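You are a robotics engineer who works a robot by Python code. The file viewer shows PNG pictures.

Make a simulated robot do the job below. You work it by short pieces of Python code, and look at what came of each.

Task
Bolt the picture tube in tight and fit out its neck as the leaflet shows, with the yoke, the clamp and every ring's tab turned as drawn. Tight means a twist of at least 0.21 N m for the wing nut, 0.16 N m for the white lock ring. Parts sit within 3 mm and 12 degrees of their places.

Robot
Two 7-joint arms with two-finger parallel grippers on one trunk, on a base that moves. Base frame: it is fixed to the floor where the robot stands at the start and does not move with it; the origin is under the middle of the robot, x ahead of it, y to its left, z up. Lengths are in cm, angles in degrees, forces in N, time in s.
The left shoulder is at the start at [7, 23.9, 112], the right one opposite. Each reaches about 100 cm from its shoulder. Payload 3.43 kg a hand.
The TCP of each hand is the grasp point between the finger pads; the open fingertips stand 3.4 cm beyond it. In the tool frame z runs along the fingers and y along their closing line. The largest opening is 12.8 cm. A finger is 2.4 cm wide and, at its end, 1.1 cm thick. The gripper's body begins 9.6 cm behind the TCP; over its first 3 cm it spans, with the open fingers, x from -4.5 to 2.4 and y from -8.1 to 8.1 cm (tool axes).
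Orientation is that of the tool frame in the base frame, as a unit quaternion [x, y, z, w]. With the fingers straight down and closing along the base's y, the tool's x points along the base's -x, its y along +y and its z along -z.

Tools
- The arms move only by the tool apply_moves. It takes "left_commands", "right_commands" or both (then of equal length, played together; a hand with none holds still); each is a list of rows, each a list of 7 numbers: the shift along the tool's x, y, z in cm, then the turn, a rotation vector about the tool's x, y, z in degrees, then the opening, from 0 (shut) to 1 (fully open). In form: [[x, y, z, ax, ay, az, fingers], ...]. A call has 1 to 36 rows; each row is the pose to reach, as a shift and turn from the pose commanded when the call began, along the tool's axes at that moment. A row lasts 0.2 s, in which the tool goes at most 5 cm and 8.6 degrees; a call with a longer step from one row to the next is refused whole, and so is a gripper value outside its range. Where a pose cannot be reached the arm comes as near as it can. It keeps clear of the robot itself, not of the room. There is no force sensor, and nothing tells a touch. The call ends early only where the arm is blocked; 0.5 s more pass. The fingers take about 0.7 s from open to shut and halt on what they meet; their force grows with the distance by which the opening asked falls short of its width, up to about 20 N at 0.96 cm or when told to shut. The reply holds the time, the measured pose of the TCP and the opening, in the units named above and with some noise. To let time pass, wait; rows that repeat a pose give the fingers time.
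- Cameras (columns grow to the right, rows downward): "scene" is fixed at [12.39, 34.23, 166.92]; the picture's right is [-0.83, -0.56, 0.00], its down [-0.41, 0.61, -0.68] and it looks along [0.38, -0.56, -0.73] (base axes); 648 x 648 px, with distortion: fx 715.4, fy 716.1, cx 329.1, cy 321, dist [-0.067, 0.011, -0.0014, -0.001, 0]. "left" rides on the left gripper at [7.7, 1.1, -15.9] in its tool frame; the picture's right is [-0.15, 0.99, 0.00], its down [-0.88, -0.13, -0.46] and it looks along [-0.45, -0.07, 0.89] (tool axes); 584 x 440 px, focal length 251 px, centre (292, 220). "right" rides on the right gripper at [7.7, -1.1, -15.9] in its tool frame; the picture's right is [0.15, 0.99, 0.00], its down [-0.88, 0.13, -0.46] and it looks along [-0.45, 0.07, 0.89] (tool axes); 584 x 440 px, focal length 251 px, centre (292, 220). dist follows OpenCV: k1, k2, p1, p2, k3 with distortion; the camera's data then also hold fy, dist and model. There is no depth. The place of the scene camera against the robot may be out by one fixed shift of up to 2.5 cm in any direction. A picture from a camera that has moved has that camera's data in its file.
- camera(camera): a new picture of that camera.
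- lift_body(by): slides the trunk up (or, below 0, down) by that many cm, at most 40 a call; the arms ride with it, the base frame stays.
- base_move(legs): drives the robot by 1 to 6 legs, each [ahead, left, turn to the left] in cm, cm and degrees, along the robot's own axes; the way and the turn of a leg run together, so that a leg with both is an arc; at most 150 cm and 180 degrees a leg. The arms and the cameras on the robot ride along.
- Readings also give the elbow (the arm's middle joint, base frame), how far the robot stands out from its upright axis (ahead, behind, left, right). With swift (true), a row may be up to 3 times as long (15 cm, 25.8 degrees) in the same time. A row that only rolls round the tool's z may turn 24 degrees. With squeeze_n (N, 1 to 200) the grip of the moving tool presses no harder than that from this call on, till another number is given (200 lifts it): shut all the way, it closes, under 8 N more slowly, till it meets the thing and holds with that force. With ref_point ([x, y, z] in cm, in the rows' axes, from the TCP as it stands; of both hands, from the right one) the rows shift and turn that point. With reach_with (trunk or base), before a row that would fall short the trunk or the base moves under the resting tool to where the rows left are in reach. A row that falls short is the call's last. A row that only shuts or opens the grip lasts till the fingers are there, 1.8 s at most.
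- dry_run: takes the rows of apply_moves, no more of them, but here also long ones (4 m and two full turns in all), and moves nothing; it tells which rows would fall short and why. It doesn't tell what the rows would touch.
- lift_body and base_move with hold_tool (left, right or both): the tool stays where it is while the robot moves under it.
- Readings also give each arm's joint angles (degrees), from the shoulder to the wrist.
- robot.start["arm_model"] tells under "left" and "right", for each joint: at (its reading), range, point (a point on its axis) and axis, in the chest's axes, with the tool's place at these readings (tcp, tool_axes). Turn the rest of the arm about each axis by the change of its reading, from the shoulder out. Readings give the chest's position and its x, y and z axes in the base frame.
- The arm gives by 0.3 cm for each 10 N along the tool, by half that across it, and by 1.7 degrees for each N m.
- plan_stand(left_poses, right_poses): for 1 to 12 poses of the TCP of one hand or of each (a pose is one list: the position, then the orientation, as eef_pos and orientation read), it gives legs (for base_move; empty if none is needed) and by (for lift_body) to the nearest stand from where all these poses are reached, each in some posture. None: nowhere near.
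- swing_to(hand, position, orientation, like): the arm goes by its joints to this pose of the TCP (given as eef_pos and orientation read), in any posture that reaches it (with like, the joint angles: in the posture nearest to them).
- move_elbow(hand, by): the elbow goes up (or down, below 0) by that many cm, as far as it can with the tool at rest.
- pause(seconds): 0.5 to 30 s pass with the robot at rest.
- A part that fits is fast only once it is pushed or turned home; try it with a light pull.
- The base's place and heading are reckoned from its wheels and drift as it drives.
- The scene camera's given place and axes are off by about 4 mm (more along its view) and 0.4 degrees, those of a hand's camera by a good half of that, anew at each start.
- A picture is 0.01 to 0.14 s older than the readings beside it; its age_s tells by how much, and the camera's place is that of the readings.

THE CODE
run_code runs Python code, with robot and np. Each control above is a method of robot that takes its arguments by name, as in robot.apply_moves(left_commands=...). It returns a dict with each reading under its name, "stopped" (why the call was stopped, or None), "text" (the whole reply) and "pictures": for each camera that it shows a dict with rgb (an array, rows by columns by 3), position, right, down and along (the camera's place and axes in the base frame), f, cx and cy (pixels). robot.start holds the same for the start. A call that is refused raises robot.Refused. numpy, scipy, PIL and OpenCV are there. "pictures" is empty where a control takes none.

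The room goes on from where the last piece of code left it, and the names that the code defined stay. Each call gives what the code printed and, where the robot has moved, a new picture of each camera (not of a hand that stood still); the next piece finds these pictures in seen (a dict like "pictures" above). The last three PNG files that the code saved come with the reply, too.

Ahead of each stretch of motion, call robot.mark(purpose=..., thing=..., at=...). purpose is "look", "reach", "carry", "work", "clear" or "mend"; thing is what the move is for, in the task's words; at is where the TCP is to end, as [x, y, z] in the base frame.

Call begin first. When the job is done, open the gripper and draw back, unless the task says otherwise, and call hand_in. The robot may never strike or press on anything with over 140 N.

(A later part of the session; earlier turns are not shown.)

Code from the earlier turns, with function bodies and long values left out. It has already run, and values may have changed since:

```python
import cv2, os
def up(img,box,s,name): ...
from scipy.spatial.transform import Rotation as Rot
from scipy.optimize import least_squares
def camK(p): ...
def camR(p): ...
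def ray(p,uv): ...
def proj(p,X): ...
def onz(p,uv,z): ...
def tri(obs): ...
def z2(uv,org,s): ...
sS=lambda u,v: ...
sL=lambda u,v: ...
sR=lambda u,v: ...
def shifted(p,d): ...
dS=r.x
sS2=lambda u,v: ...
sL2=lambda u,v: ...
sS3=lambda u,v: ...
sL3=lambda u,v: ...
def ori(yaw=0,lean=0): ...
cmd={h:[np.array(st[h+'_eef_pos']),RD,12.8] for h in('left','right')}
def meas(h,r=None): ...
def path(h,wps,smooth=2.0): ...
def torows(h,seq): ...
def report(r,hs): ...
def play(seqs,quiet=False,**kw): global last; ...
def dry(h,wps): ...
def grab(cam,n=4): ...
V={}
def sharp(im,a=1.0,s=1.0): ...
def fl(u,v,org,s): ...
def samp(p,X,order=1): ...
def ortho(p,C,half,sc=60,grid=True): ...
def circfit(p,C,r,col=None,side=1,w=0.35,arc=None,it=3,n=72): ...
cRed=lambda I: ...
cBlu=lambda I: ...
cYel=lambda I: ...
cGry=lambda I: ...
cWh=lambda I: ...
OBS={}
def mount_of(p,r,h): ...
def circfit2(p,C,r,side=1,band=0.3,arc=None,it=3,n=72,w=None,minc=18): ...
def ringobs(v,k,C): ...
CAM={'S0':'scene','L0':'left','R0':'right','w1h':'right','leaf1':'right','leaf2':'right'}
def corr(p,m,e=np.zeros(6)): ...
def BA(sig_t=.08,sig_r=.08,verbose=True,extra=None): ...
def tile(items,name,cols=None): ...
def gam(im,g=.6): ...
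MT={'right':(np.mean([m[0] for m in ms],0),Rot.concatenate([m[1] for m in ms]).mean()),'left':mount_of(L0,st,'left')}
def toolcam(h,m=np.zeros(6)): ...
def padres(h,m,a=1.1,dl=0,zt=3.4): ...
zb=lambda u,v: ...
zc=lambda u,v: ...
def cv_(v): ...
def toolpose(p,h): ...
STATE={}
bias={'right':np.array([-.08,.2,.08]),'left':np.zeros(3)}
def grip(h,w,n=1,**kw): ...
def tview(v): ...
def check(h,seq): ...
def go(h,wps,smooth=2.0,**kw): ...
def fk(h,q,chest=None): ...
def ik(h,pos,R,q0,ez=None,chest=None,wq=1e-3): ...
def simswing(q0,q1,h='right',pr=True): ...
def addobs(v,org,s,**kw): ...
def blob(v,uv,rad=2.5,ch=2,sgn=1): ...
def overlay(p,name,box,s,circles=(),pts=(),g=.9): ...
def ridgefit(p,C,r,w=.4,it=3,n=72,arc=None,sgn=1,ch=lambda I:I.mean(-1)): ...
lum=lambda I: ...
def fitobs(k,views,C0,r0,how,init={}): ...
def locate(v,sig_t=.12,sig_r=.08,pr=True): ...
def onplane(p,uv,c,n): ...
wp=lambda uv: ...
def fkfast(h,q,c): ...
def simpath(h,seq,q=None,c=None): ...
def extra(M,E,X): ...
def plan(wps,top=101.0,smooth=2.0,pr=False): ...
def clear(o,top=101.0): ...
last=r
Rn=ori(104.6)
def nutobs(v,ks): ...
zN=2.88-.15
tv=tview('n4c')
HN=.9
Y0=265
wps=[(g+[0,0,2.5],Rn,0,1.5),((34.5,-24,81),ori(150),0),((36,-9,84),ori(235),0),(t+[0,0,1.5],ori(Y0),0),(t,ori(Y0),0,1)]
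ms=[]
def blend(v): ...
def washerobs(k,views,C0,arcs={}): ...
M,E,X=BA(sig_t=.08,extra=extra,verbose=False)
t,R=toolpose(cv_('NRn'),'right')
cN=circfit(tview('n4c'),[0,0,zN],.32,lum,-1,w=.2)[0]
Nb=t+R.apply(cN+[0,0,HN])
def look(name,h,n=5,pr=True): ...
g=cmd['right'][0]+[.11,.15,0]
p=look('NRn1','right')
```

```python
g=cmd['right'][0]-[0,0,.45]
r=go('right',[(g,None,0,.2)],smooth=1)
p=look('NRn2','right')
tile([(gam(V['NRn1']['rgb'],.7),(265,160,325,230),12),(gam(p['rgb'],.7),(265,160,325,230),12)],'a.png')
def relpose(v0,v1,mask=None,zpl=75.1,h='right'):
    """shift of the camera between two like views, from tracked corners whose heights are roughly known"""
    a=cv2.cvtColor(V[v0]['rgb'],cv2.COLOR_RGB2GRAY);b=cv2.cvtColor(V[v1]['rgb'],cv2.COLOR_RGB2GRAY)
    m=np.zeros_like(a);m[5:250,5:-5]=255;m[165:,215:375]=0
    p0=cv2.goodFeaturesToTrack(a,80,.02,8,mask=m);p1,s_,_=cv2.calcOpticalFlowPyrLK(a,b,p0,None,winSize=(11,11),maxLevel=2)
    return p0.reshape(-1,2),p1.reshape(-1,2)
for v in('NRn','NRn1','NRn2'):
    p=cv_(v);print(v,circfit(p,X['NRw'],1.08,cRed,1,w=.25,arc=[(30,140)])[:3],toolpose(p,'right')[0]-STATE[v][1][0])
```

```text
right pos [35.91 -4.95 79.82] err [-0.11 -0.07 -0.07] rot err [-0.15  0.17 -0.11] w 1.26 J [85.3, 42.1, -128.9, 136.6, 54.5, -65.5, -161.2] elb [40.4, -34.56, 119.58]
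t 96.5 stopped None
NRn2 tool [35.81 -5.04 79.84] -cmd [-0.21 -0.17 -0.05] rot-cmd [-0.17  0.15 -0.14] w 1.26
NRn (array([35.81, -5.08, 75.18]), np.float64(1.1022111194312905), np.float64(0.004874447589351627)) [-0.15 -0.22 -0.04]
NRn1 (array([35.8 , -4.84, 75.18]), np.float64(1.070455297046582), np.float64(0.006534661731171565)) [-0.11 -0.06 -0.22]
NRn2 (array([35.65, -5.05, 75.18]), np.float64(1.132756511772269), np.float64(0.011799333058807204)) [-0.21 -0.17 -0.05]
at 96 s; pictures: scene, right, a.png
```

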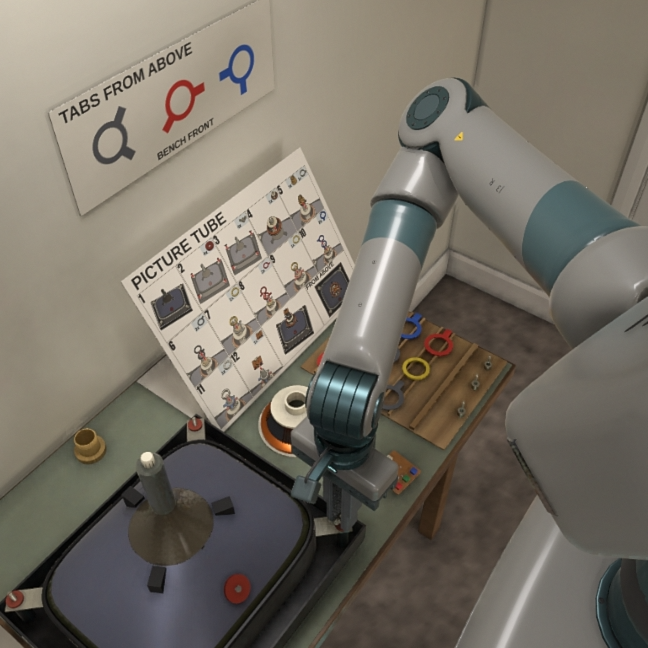

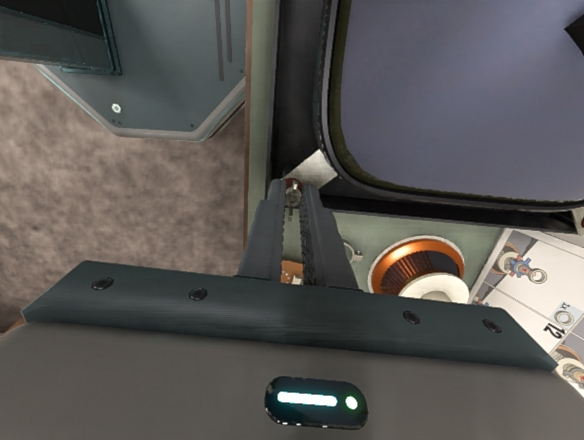

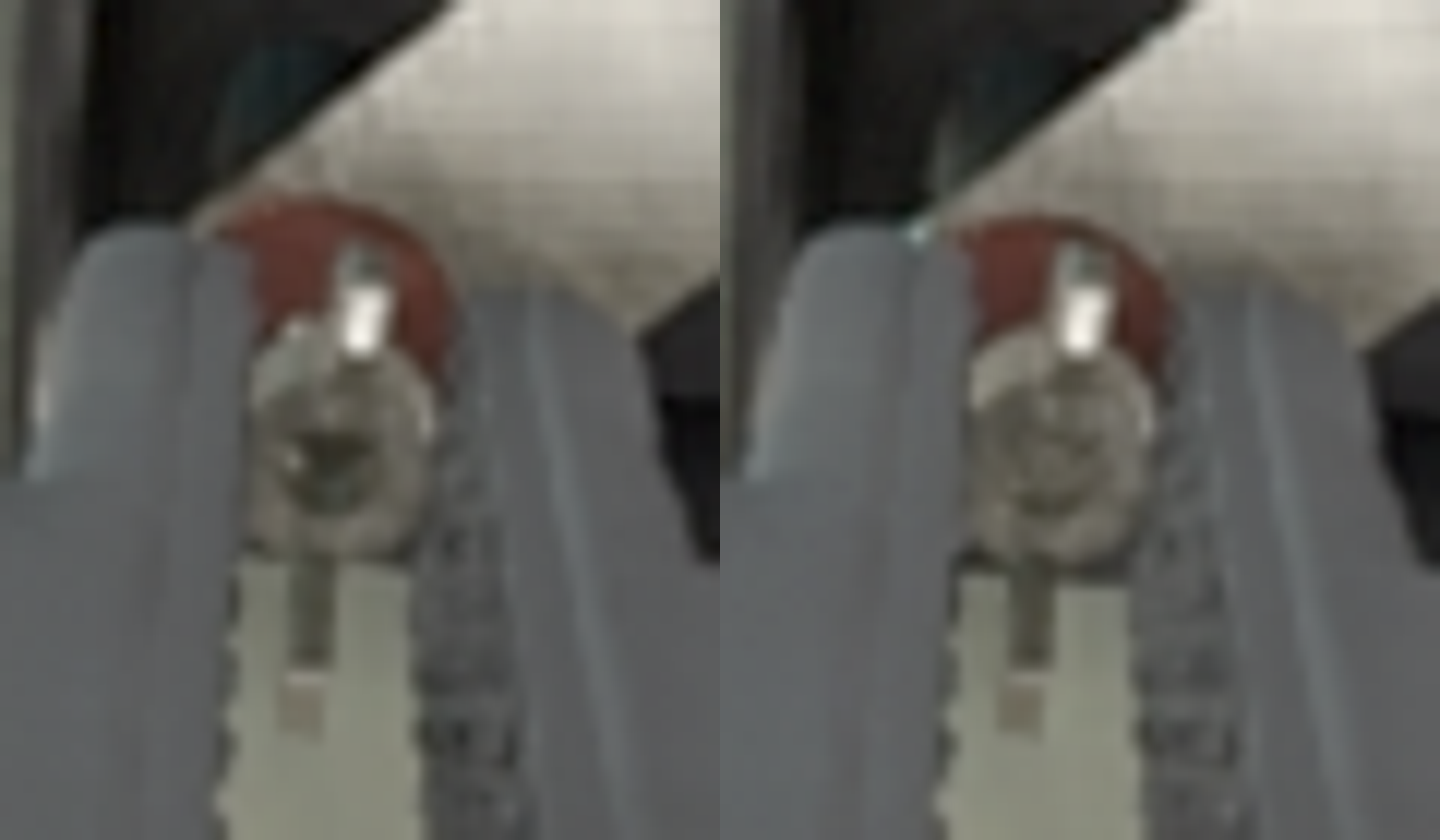

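```python
g=cmd['right'][0]-[0,0,.3]
r=go('right',[(g,None,0,.2)],smooth=1)
p=look('NRn3','right')
tile([(gam(V['NRn2']['rgb'],.7),(265,160,325,230),12),(gam(p['rgb'],.7),(265,160,325,230),12)],'a.png')
def flow(v0,v1,pts3):
    """camera motion between two like views from patches round known 3-D points"""
    a=cv2.cvtColor(V[v0]['rgb'],cv2.COLOR_RGB2GRAY);b=cv2.cvtColor(V[v1]['rgb'],cv2.COLOR_RGB2GRAY);p=cv_(v0)
    P3=np.array([onz(p,uv,z) for uv,z in pts3]);u0=np.array([uv for uv,z in pts3],np.float32);u1=proj(cv_(v1),P3).astype(np.float32)
    u1,s_,_=cv2.calcOpticalFlowPyrLK(a,b,u0.reshape(-1,1,2),u1.reshape(-1,1,2).copy(),winSize=(11,11),maxLevel=1,flags=cv2.OPTFLOW_USE_INITIAL_FLOW,criteria=(3,50,.001));u1=u1.reshape(-1,2)
    f=least_squares(lambda e:(proj(corr(p,e),P3)-u1).ravel(),np.zeros(6),loss='soft_l1',f_scale=.1)
    t0,R0_=toolpose(p,'right');t1,R1=toolpose(corr(p,f.x),'right');return t1-t0,(R1*R0_.inv()).as_rotvec(degrees=True),np.std(f.fun)
pts=[((321,149),75.1),((337,170),75.1),((116,108),25),((200,137),25),((517,266),72),((500,229),68.3),((558,307),75.5),((430,291),74.8),((566,24),85),((120,72),25)]
for a_,b_ in(('NRn2','NRn1'),('NRn2','NRn3')):print(a_,b_,flow(a_,b_,pts))
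```

```text
right pos [35.84 -4.8  79.67] err [-0.18  0.08  0.08] rot err [-0.15  0.17  0.06] w 1.27 J [85.0, 41.9, -129.0, 136.5, 54.1, -65.6, -161.0] elb [40.12, -34.43, 119.06]
t 97.1 stopped None
NRn3 tool [35.81 -4.97 79.65] -cmd [-0.21 -0.09  0.06] rot-cmd [-0.17  0.06 -0.12] w 1.27
NRn2 NRn1 (array([-0.02, -0.  ,  0.35]), array([ 0.05, -0.28,  0.01]), np.float64(0.38393608717759287))
NRn2 NRn3 (array([-0.07,  0.02, -0.23]), array([-0.08, -0.01,  0.01]), np.float64(0.17333555120688576))
at 97 s; pictures: scene, a.png
```

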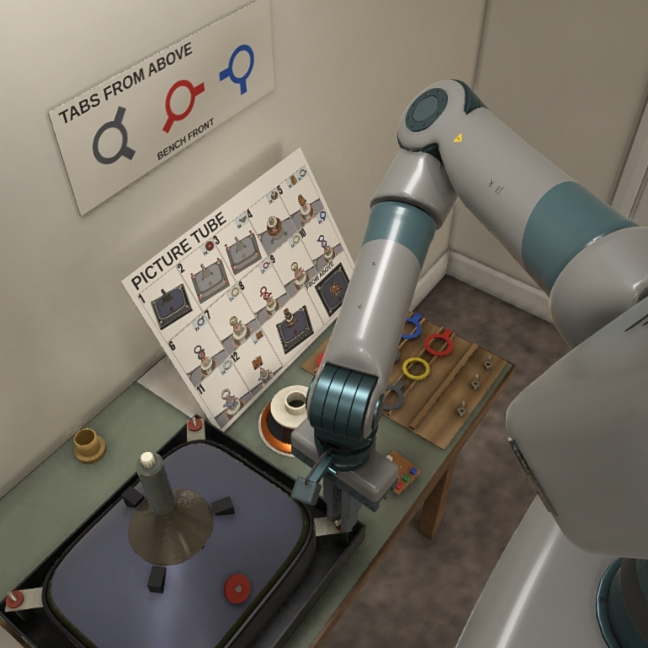

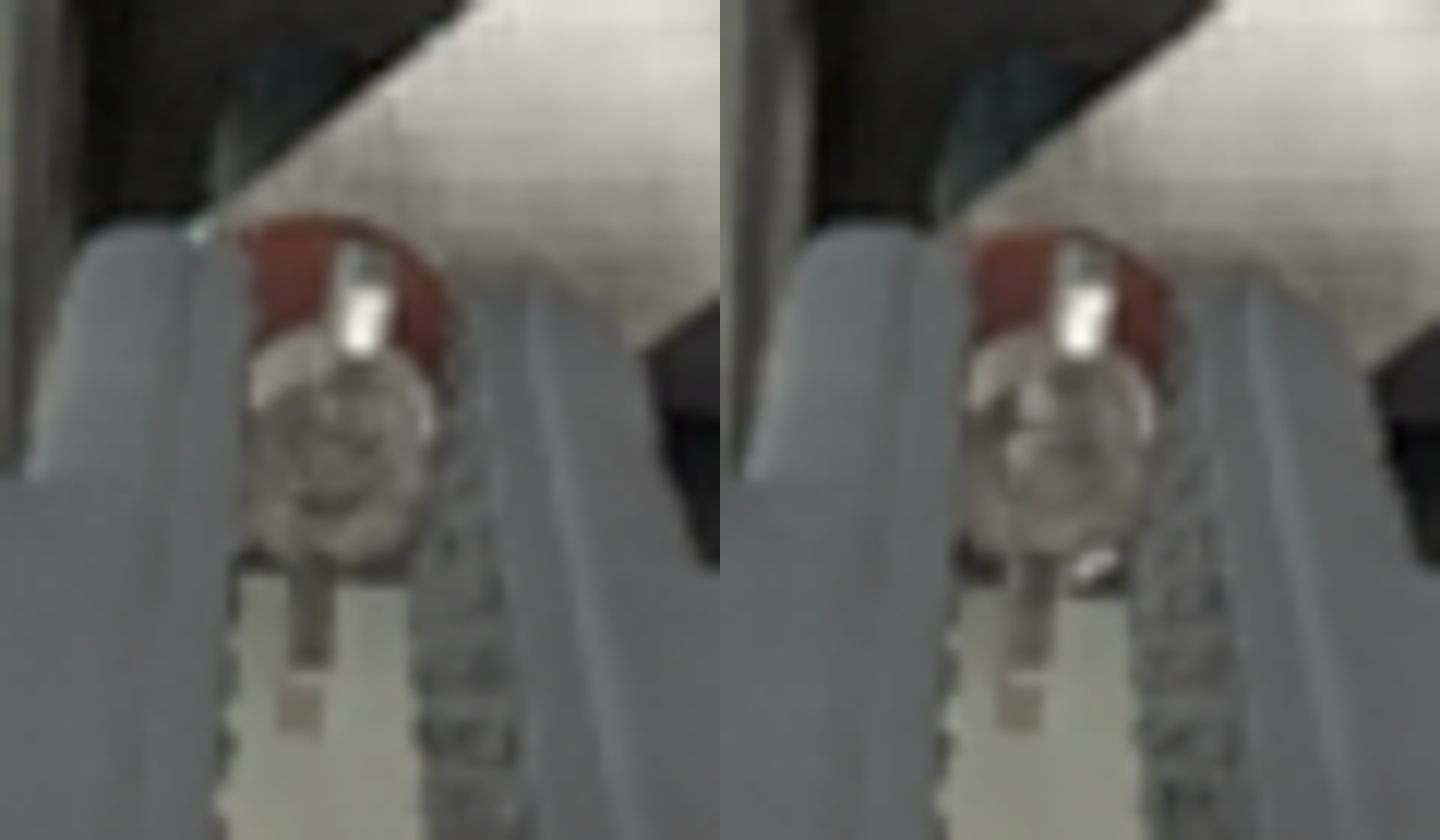

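```python
def roll(ang,dz=0,w=0,step=20,dxy=(0,0),quiet=True,pre=(),post=(),**kw):
    """clockwise from above for ang>0"""
    p,R,_=cmd['right'];n=max(1,int(np.ceil(abs(ang)/step)));seq=list(pre)
    fr=np.arange(1,n+1)/n
    if n>=5:
        v=np.ones(n+1);v[0]=v[-1]=.5;fr=np.cumsum(v)/v.sum()
    for f in fr: seq.append((p+np.array([dxy[0],dxy[1],-dz])*f,R*Rot.from_euler('z',ang*f,degrees=True),w))
    seq+=[(seq[-1][0],seq[-1][1],x) for x in post]
    r=play({'right':seq},quiet=True,**kw)
    t,Q=meas('right');print('roll',ang,'pos',t,'err',t-cmd['right'][0],'rot err',(Q*cmd['right'][1].inv()).as_rotvec(degrees=True),'w',r['right_width'],'J7',r['right_joint angles'][6],'elb',r['right_elbow'],r['stopped'])
    return r
robot.mark(purpose='work',thing='wing nut',at=(cmd['right'][0]-[0,0,.5]).tolist())
r=roll(150,.2)
p=look('NRn4','right')
tile([(gam(V['NRn3']['rgb'],.7),(265,160,325,230),12),(gam(p['rgb'],.7),(265,160,325,230),12)],'a.png')
```

```text
roll 150 pos [35.89 -5.02 79.62] err [-0.13 -0.14  0.23] rot err [-0.26  0.44  0.07] w 1.27 J7 -24.6 elb [33.66, -38.14, 109.29] None
NRn4 tool [35.9  -4.95 79.61] -cmd [-0.13 -0.07  0.22] rot-cmd [-0.16  0.41  0.11] w 1.27
at 99 s; pictures: scene, right, a.png
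```

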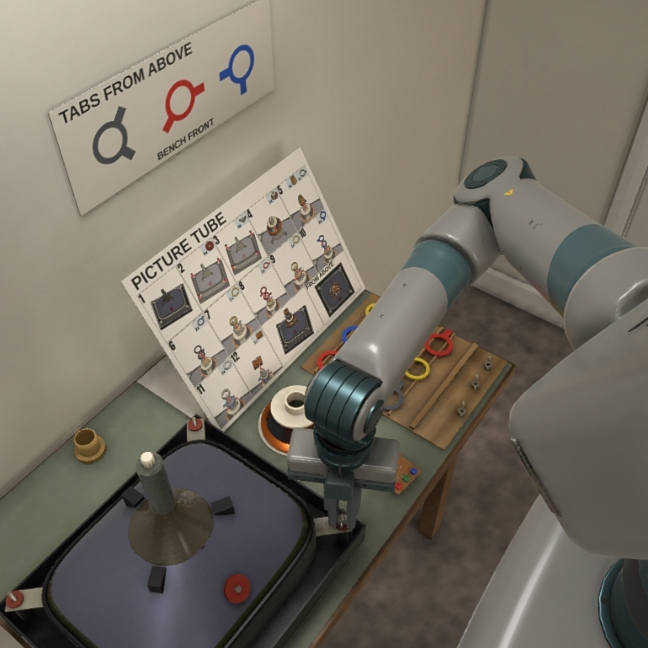

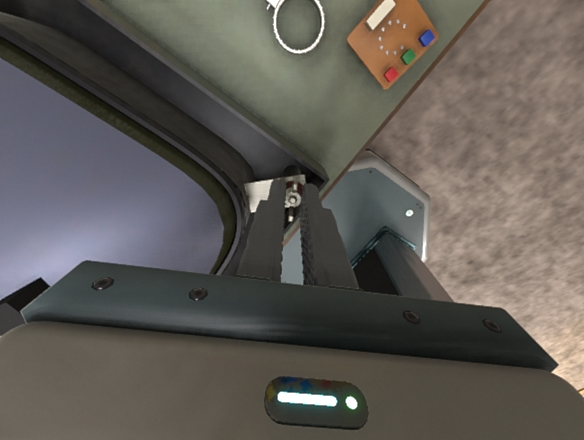

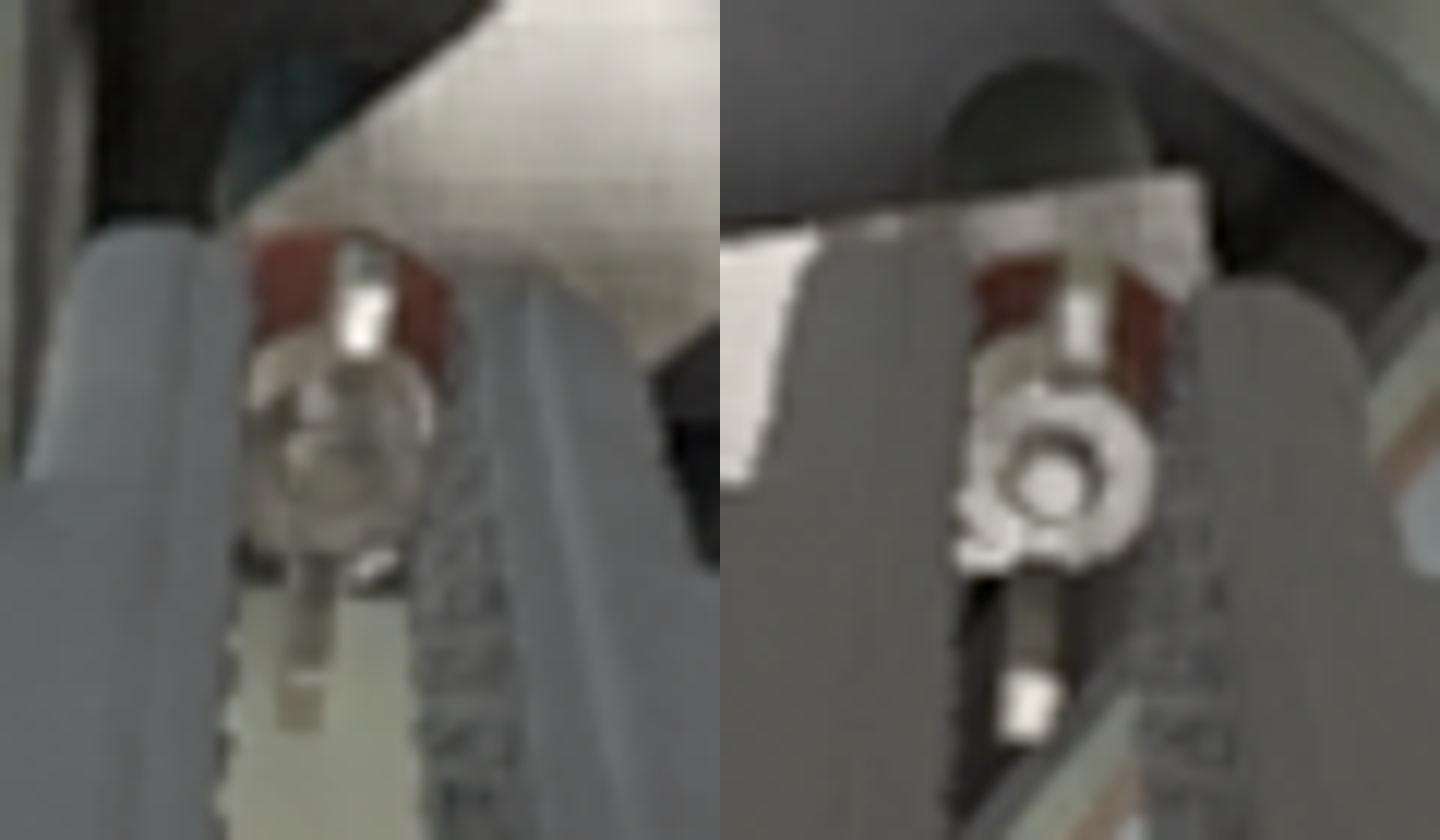

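```python
sv=cmd['right'];o=simpath('right',[(sv[0],sv[1]*Rot.from_euler('z',a,degrees=True),0) for a in range(20,201,20)])
for x in o[1::2]:print(x[0].round(0),x[1][3].round(0),clear(x).round(1))
r=roll(180,0)
p=look('NRn5','right')
tile([(gam(V['NRn4']['rgb'],.7),(265,160,325,230),12),(gam(p['rgb'],.7),(265,160,325,230),12)],'a.png')
```

```text
[ 56.  50. -92. 136.  54. -86.  12.] [ 32. -38. 107.] [34.4 15.5 13.3]
[ 50.  50. -85. 136.  54. -90.  49.] [ 30. -38. 105.] [34.7 15.5 14.8]
[ 44.  49. -78. 136.  53. -94.  87.] [ 29. -38. 103.] [34.9 15.5 10.8]
[ 37.  48. -70. 136.  52. -98. 123.] [ 27. -37. 100.] [35.1 15.5 11.8]
[  31.   46.  -62.  136.   50. -102.  160.] [ 25. -36.  98.] [35.1 15.5 12.8]
roll 180 pos [35.91 -4.98 79.5 ] err [-0.11 -0.1   0.11] rot err [-0.13  0.22  0.32] w 1.26 J7 142.2 elb [26.03, -37.14, 98.92] None
NRn5 tool [35.81 -5.1  79.51] -cmd [-0.21 -0.22  0.12] rot-cmd [-0.32  0.27  0.16] w 1.26
at 102 s; pictures: scene, right, a.png
```

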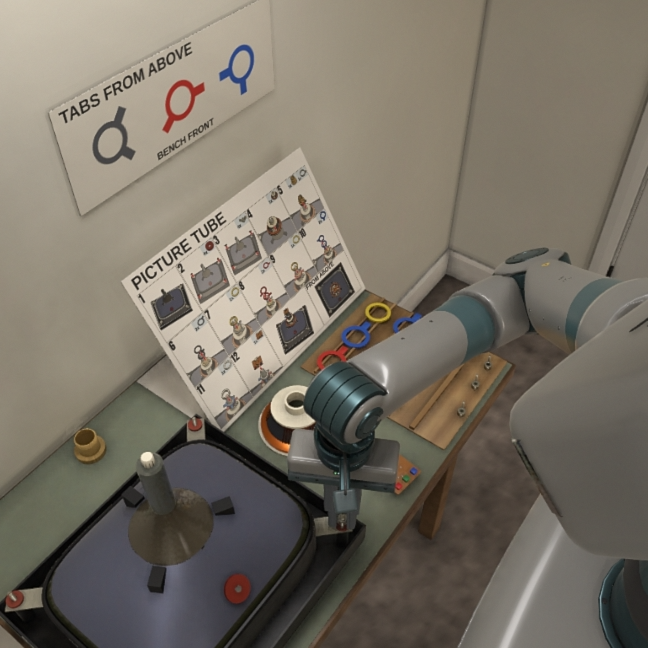

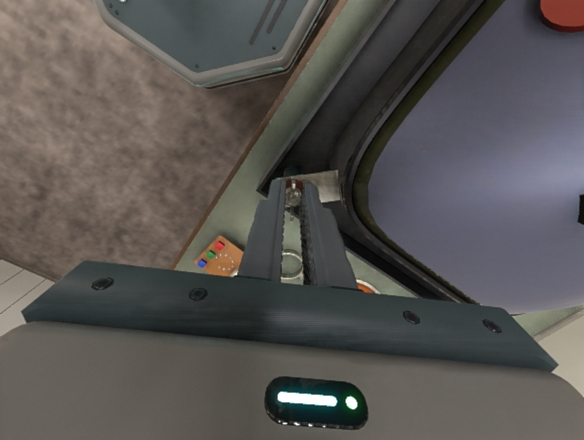

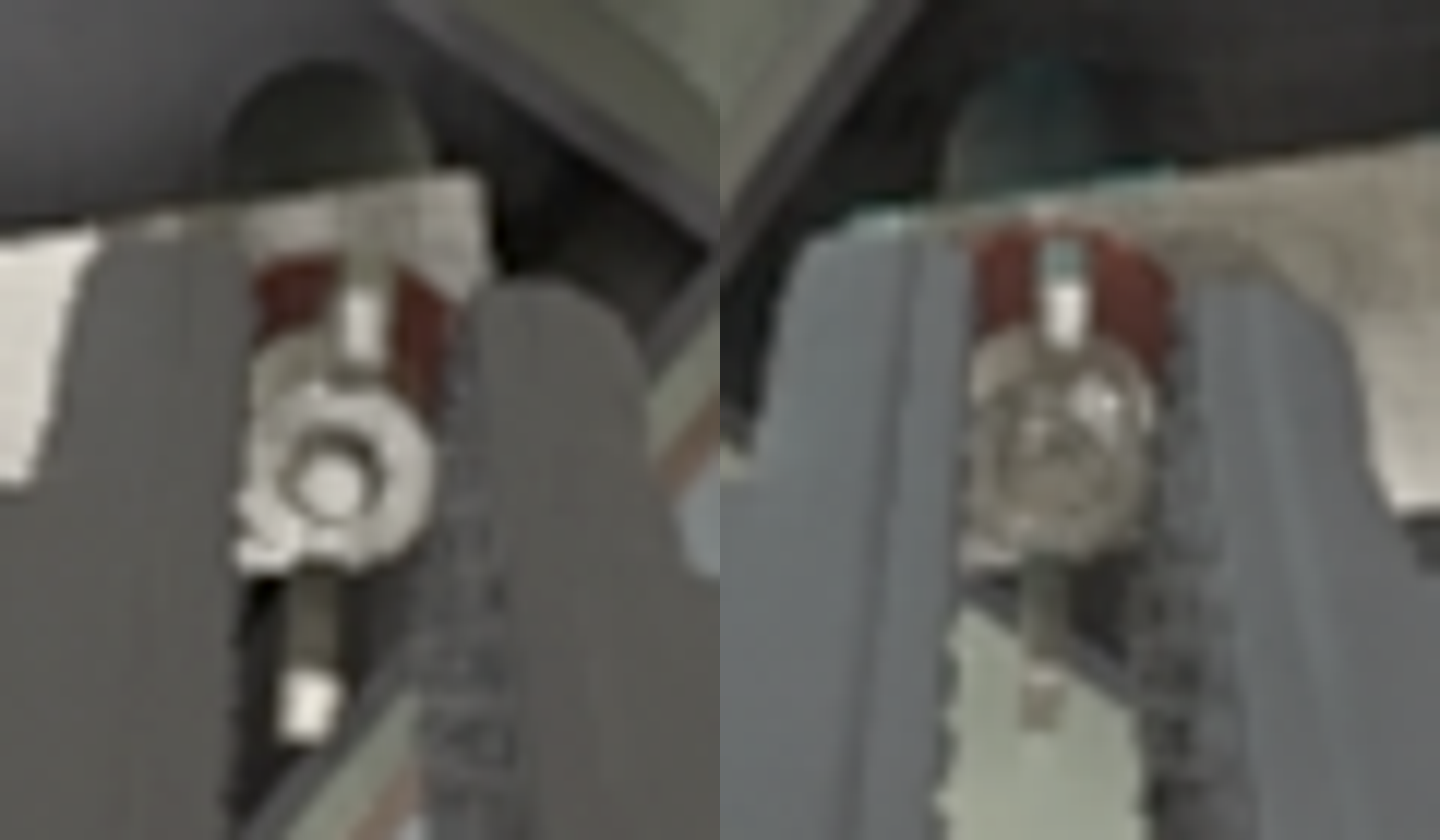

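```python
r=roll(24,0,step=12)
p=look('NRn6','right')
tile([(gam(V['NRn5']['rgb'],.7),(265,160,325,230),12),(gam(p['rgb'],.7),(265,160,325,230),12)],'a.png')
print(last['text'])
```

```text
roll 24 pos [35.89 -4.99 79.49] err [-0.13 -0.11  0.1 ] rot err [ 0.08 -0.08  0.13] w 1.26 J7 163.6 elb [24.85, -36.53, 97.42] None
NRn6 tool [35.79 -5.03 79.52] -cmd [-0.23 -0.15  0.13] rot-cmd [-0.03  0.09  0.08] w 1.26
clock: 102.9
left_eef_pos: [49.65, 56.55, 115.28]
left_orientation: [0.0, 1.0, 0.0, -0.001]
left_width: 12.8
left_joint angles: [108.3, 67.4, -88.8, 113.7, -76.1, 103.6, -132.0]
left_elbow: [25.52, 78.52, 130.29]
right_eef_pos: [35.89, -4.99, 79.49]
right_orientation: [0.7, 0.714, 0.001, 0.0]
right_width: 1.26
right_joint angles: [30.2, 45.6, -60.4, 136.3, 49.7, -103.7, 163.6]
right_elbow: [24.85, -36.53, 97.42]
right joints allow a turn about the tool's z of: [20.0, -360.0]
trunk travel left (down, up): [-72.1, 21.9]
robot x, y, heading: [0.1, 15.94, 0.1]
stands out: [55.4, 29.9, 69.8, 60.7]
chest position: [0.32, 16.33, 124.09]
chest axes: [[1.0, 0.0007, -0.0022], [-0.0007, 1.0, -0.0007], [0.0022, 0.0007, 1.0]]
at 103 s; pictures: scene, right, a.png
```

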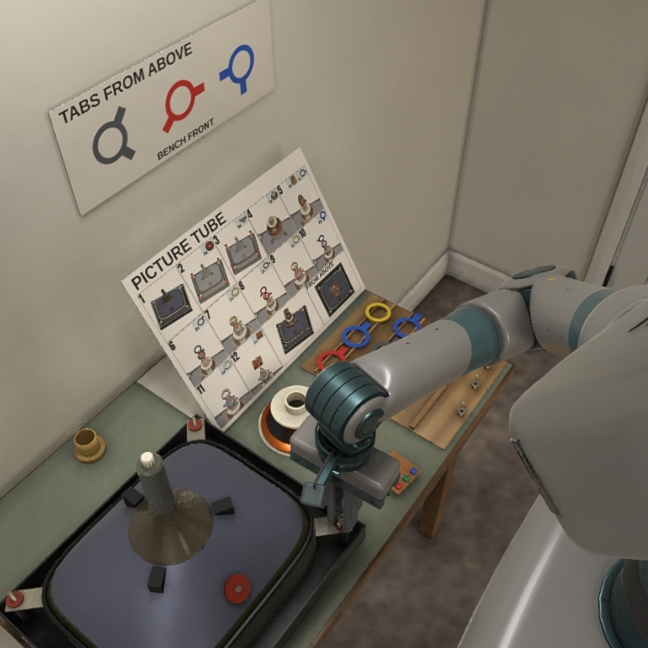

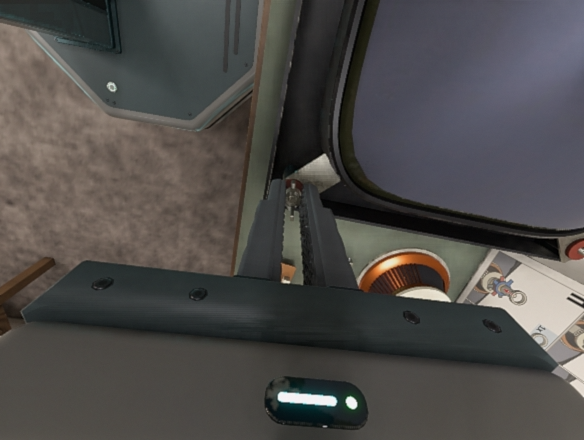

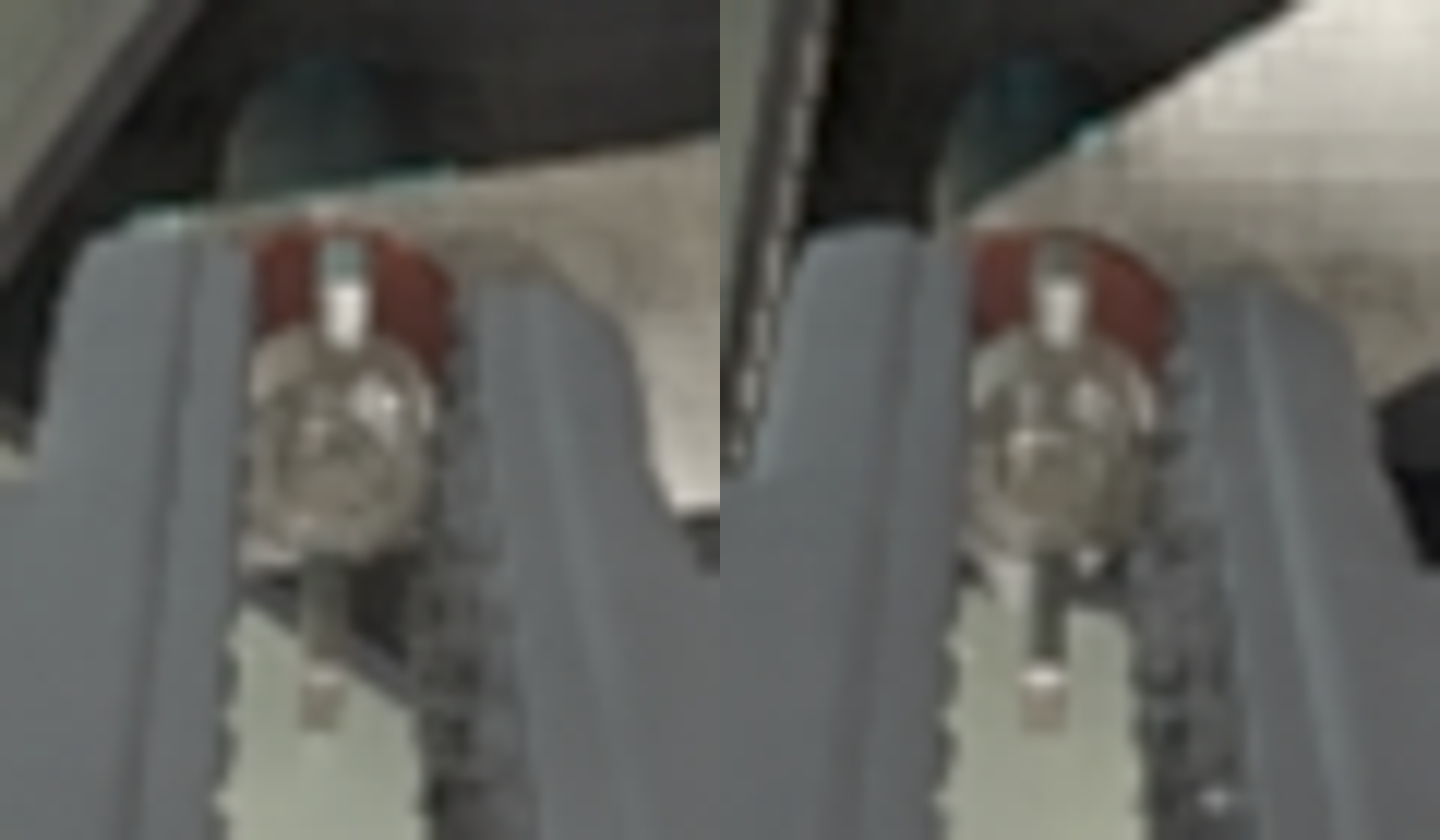

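```python
pts=[((322,151),75.1),((339,173),75.1),((116,108),25),((200,137),25),((520,270),72),((503,232),68.3),((562,311),75.5),((120,72),25),((247,70),25)]
print(flow('NRn3','NRn6',pts))
for v in('NRn3','NRn4','NRn5','NRn6'):print(v,toolpose(cv_(v),'right')[0])
fitobs('clamp',['NRn4'],X['clamp'],2.0,'ridge') if False else None
for i in range(9):
    k='dot%d'%i;OBS['NRn4',k]=blob('NRn4',proj(cv_('NRn4'),X[k]),1.8)
addobs('NRn4',(265,160),12,NRb=(485,173))
t,R=locate('NRn4')
tv=tview('NRn4');print(circfit(tv,[0,0,zN],.62,lum,1,w=.15,arc=[(-70,70)]),circfit(tv,[0,0,zN],.36,lum,-1,w=.1),circfit(tv,[-.05,0,zN],.2,lum,1,w=.08))
tile([(gam(V['NRn4']['rgb'],.7),(275,170,310,225),20),(gam(V['n4c']['rgb'],.7),(275,170,310,225),20)],'a.png')
s=look('S8','scene',6);tile([(gam(s['rgb'],.6),(315,500,365,545),20)],'b.png')
```

```text
(array([ 0.01, -0.03, -0.1 ]), array([ 0.13, -0.03,  6.21]), np.float64(84.00244642082465))
NRn3 [35.81 -4.97 79.65]
NRn4 [35.9  -4.95 79.61]
NRn5 [35.81 -5.1  79.51]
NRn6 [35.79 -5.03 79.52]
NRn4 tool [35.83 -5.03 79.85] -cmd [-0.19 -0.15  0.45] E [ 0.1   0.08 -0.22 -0.    0.01 -0.65] {'NRb': [3.0, 27.4], 'dot0': [-0.1, -0.0], 'dot1': [0.2, 0.1], 'dot2': [-0.1, 0.2], 'dot3': [0.0, -0.2], 'dot4': [0.0, -0.2], 'dot5': [0.0, -0.1], 'dot6': [0.0, -0.1], 'dot7': [-0.2, -0.1], 'dot8': [-0.3, 0.2]}
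(array([-0.02,  0.03,  2.73]), np.float64(0.6498546819317287), np.float64(0.008674646411512388), np.float64(0.9642857142857143)) (array([-0.02,  0.02,  2.73]), np.float64(0.36295175269834945), np.float64(0.008625955076986158), np.float64(0.9305555555555556)) (array([-0.09,  0.03,  2.73]), np.float64(0.19637567524294722), np.float64(0.005236766133660864), np.float64(1.0))
at 103 s; pictures: a.png, b.png
```

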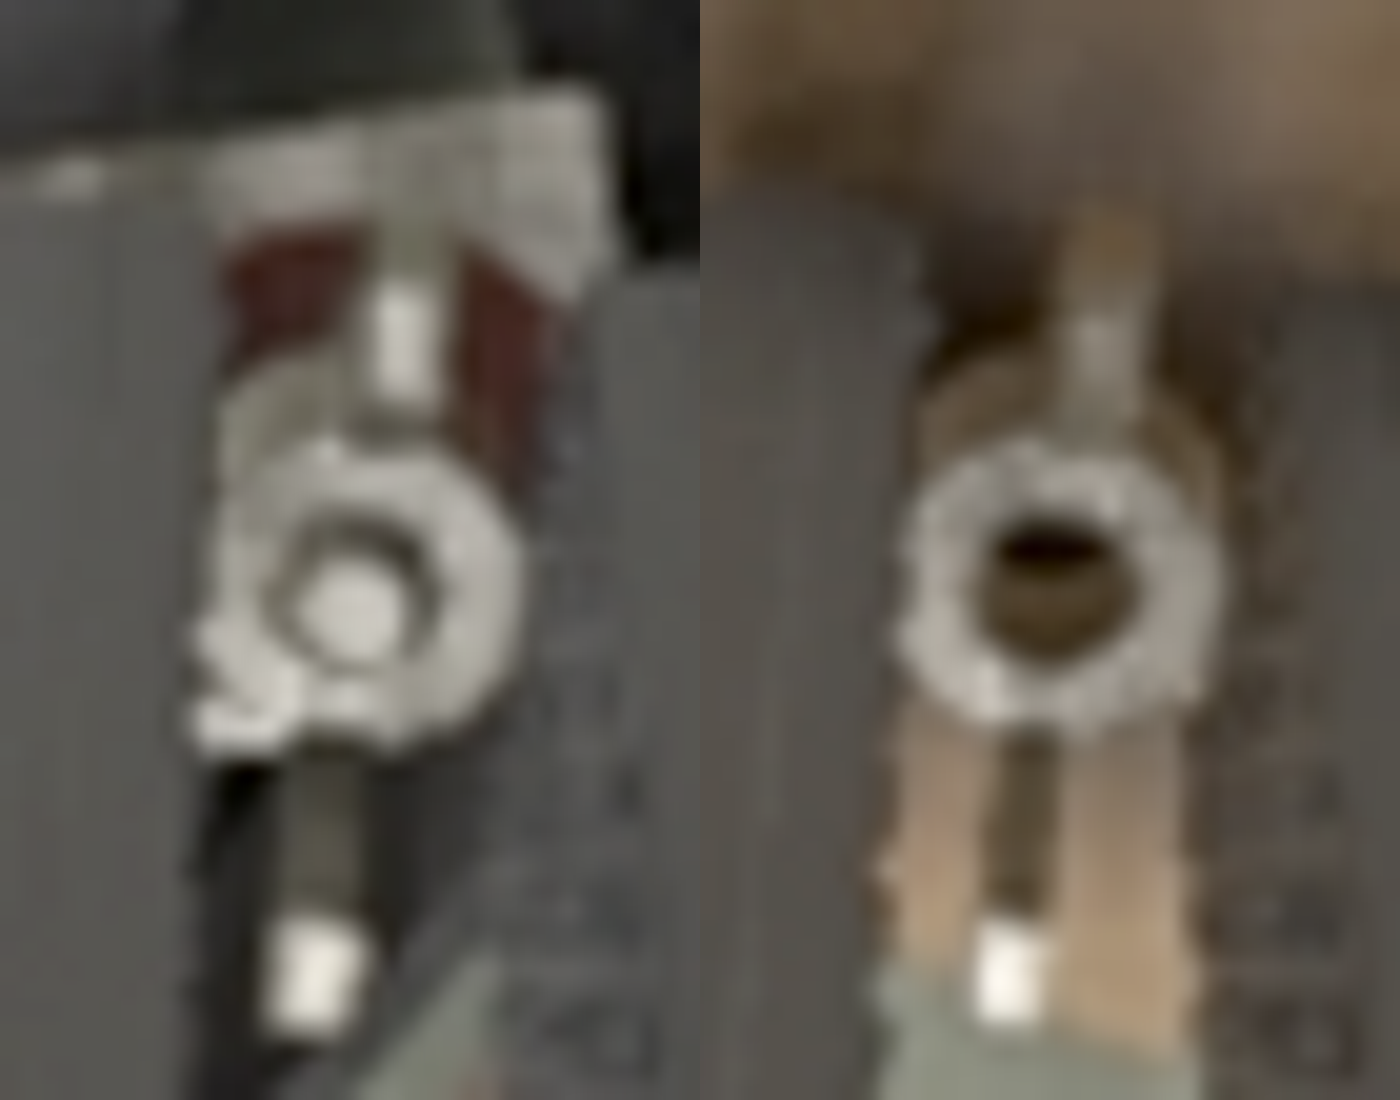

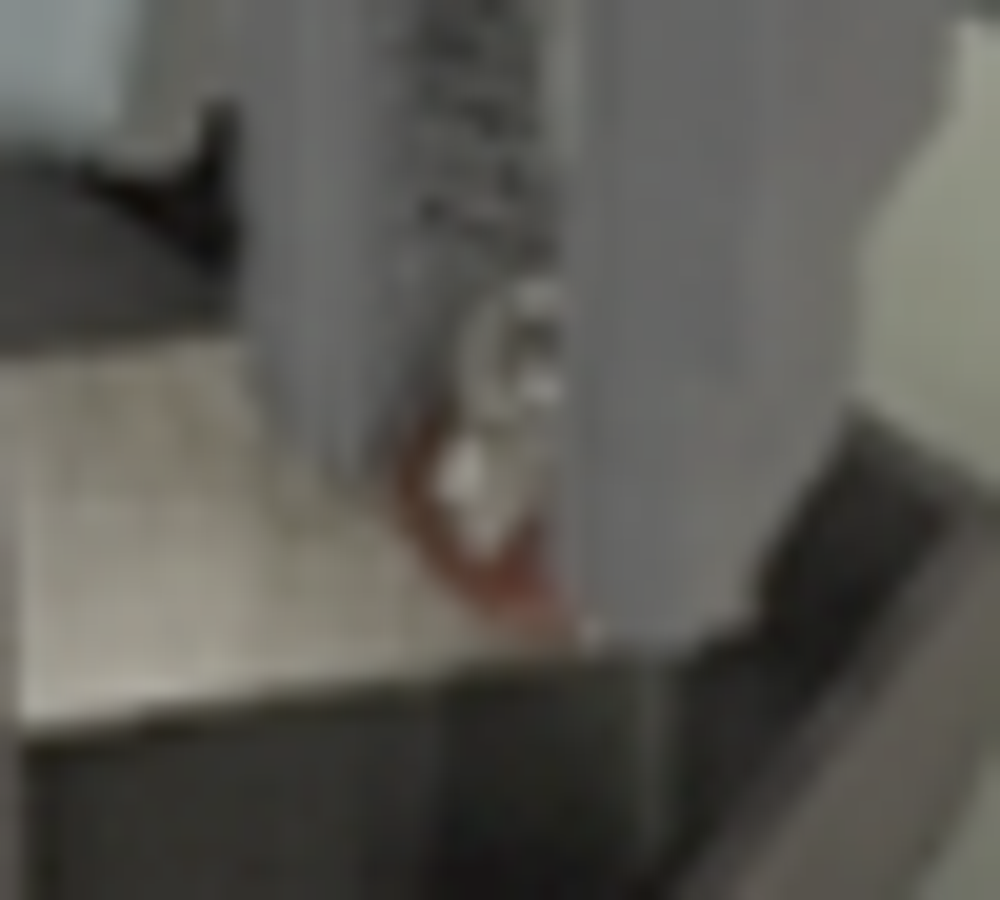

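```python
del OBS['NRn4','NRb']
g=cmd['right'][0].copy()
r=go('right',[(g+[0,0,.5],None,0,.3)],smooth=1)
p=look('NRn7','right')
pts=[((326,153),75.1),((341,177),75.1),((112,87),25),((196,129),25),((517,296),72),((503,249),68.3),((572,249),75.3),((118,52),25),((247,52),25)]
print(flow('NRn6','NRn7',pts))
tile([(gam(V['NRn6']['rgb'],.7),(265,160,325,230),12),(gam(p['rgb'],.7),(265,160,325,230),12)],'a.png')
```

```text
right pos [35.9  -4.99 79.49] err [-0.12 -0.11 -0.4 ] rot err [ 0.    0.   -0.03] w 1.26 J [30.2, 45.5, -60.3, 136.4, 49.9, -103.8, 163.8] elb [24.85, -36.53, 97.42]
t 103.9 stopped None
NRn7 tool [35.79 -5.08 79.5 ] -cmd [-0.23 -0.2  -0.39] rot-cmd [-0.07  0.15 -0.06] w 1.26
(array([-0.  ,  0.01, -0.  ]), array([ 0.04,  0.07, -0.18]), np.float64(1.2316725733630964))
at 104 s; pictures: scene, a.png
```

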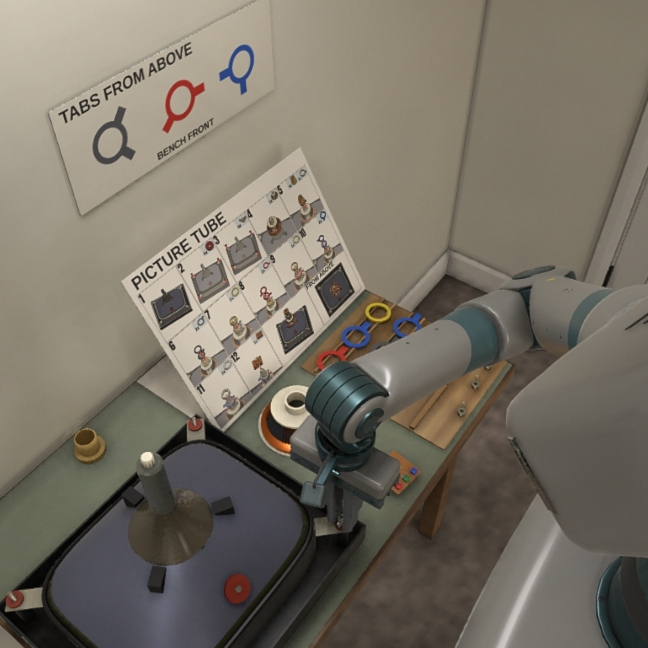

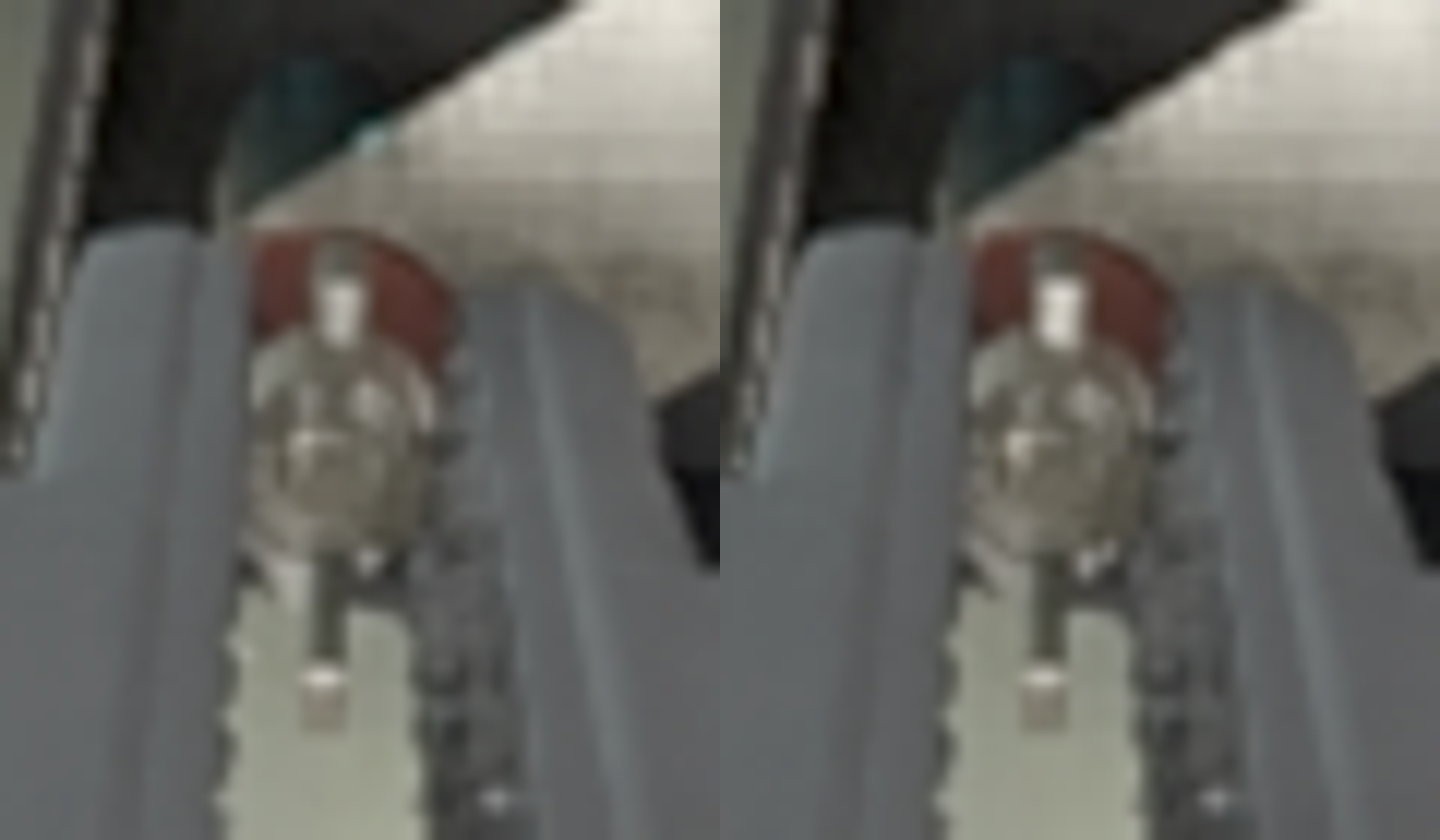

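```python
def rewind(ang=360,dz=0,w=3.6,dxy=(0,0)):
    p,R,_=cmd['right'];cmd_=[(p+[0,0,-dz],R,w)]
    n=int(np.ceil(ang/23));v=np.ones(n+1);v[0]=v[-1]=.5;fr=np.cumsum(v)/v.sum()
    seq=[(p+[0,0,-dz],R,0)] if dz>.15 else []
    seq+=[(p+[0,0,-dz],R,w)]+[(p+np.array([dxy[0]*f,dxy[1]*f,-dz]),R*Rot.from_euler('z',-ang*f,degrees=True),w) for f in fr]
    r=play({'right':seq},quiet=True)
    t,Q=meas('right');print('rewind',ang,'pos',t,'err',t-cmd['right'][0],'w',r['right_width'],'J7',r['right_joint angles'][6],'elb',r['right_elbow'],r['stopped'])
rewind(360,dz=.42)
p=look('NRo1','right')
tile([(gam(p['rgb'],.7),(265,160,325,230),14)],'a.png')
```

```text
rewind 360 pos [35.95 -4.9  79.38] err [-0.07 -0.02 -0.09] w 3.56 J7 -165.8 elb [40.67, -34.1, 119.71] None
NRo1 tool [35.86 -5.   79.33] -cmd [-0.16 -0.13 -0.14] rot-cmd [-0.08  0.03 -0.12] w 3.56
at 109 s; pictures: scene, right, a.png
```

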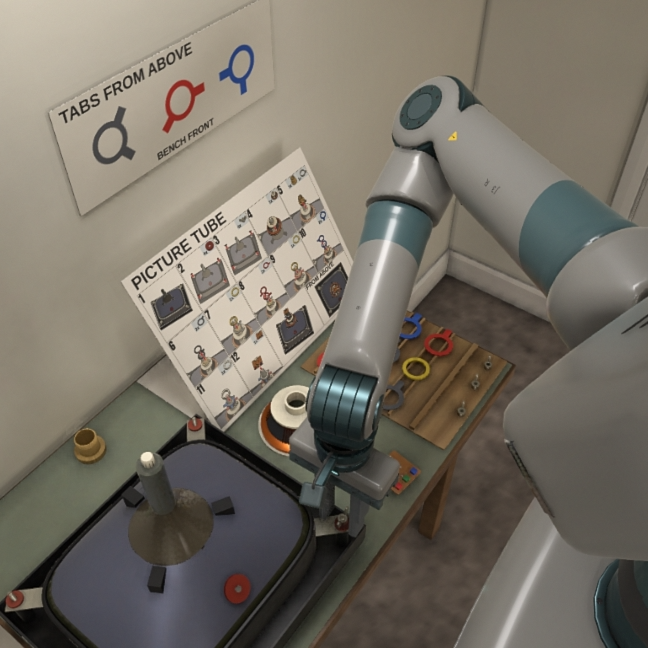

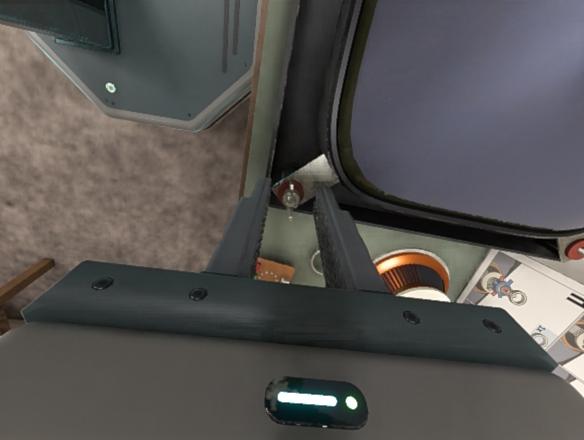

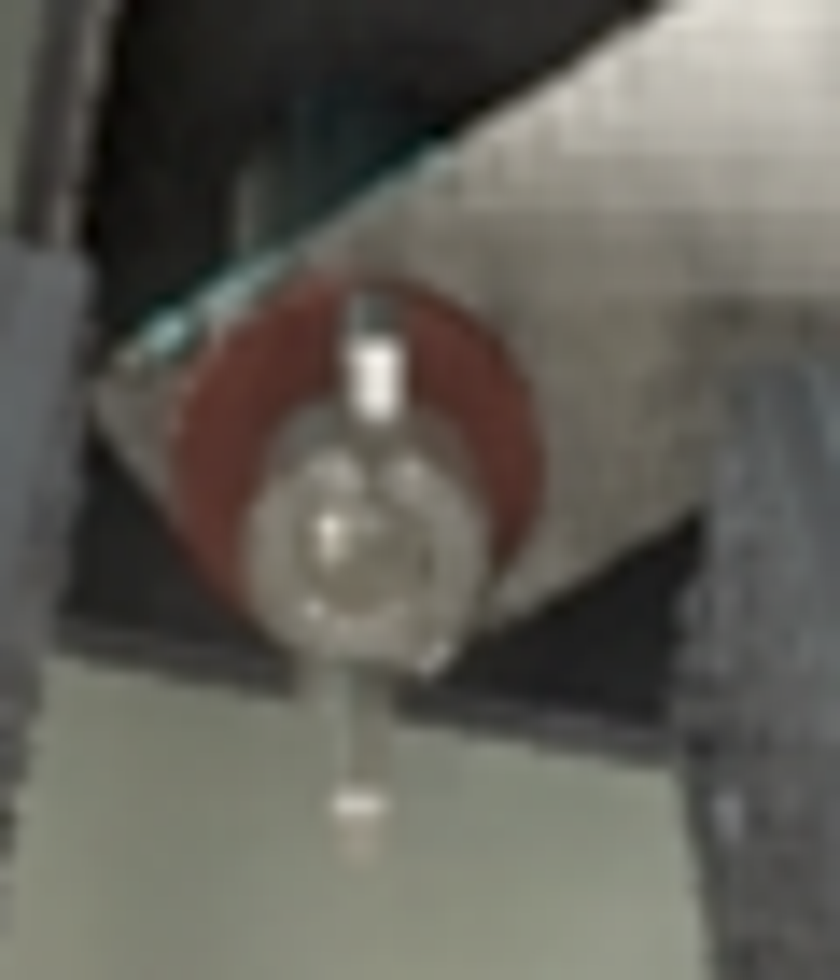

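```python
def close_rows(dxy=(0,0),dz=0):
    p,R,w=cmd['right'];q=p+[dxy[0],dxy[1],-dz]
    return ([(q,R,w)] if np.abs(q-p).max()>.02 else [])+[(q,R,0)]
def nutshow(names,fn='a.png'):
    tile([(gam(V[n]['rgb'],.7),(270,168,315,230),11) for n in names],fn,min(len(names),3))
play({'right':close_rows((-.1,0))},quiet=True)
look('NRc2','right',3)
roll(180,.04);look('NRt2a','right',3)
nutshow(['NRc2','NRt2a'])
```

```text
NRc2 tool [35.86 -4.97 79.31] -cmd [-0.06 -0.09 -0.17] rot-cmd [ 0.03  0.03 -0.04] w 1.27
roll 180 pos [35.86 -4.96 79.41] err [-0.06 -0.08 -0.02] rot err [-0.24  0.08  0.13] w 1.19 J7 -1.7 elb [32.58, -38.23, 107.71] None
NRt2a tool [35.8  -5.03 79.37] -cmd [-0.12 -0.16 -0.06] rot-cmd [-0.24  0.12 -0.04] w 1.19
at 112 s; pictures: scene, right, a.png
```

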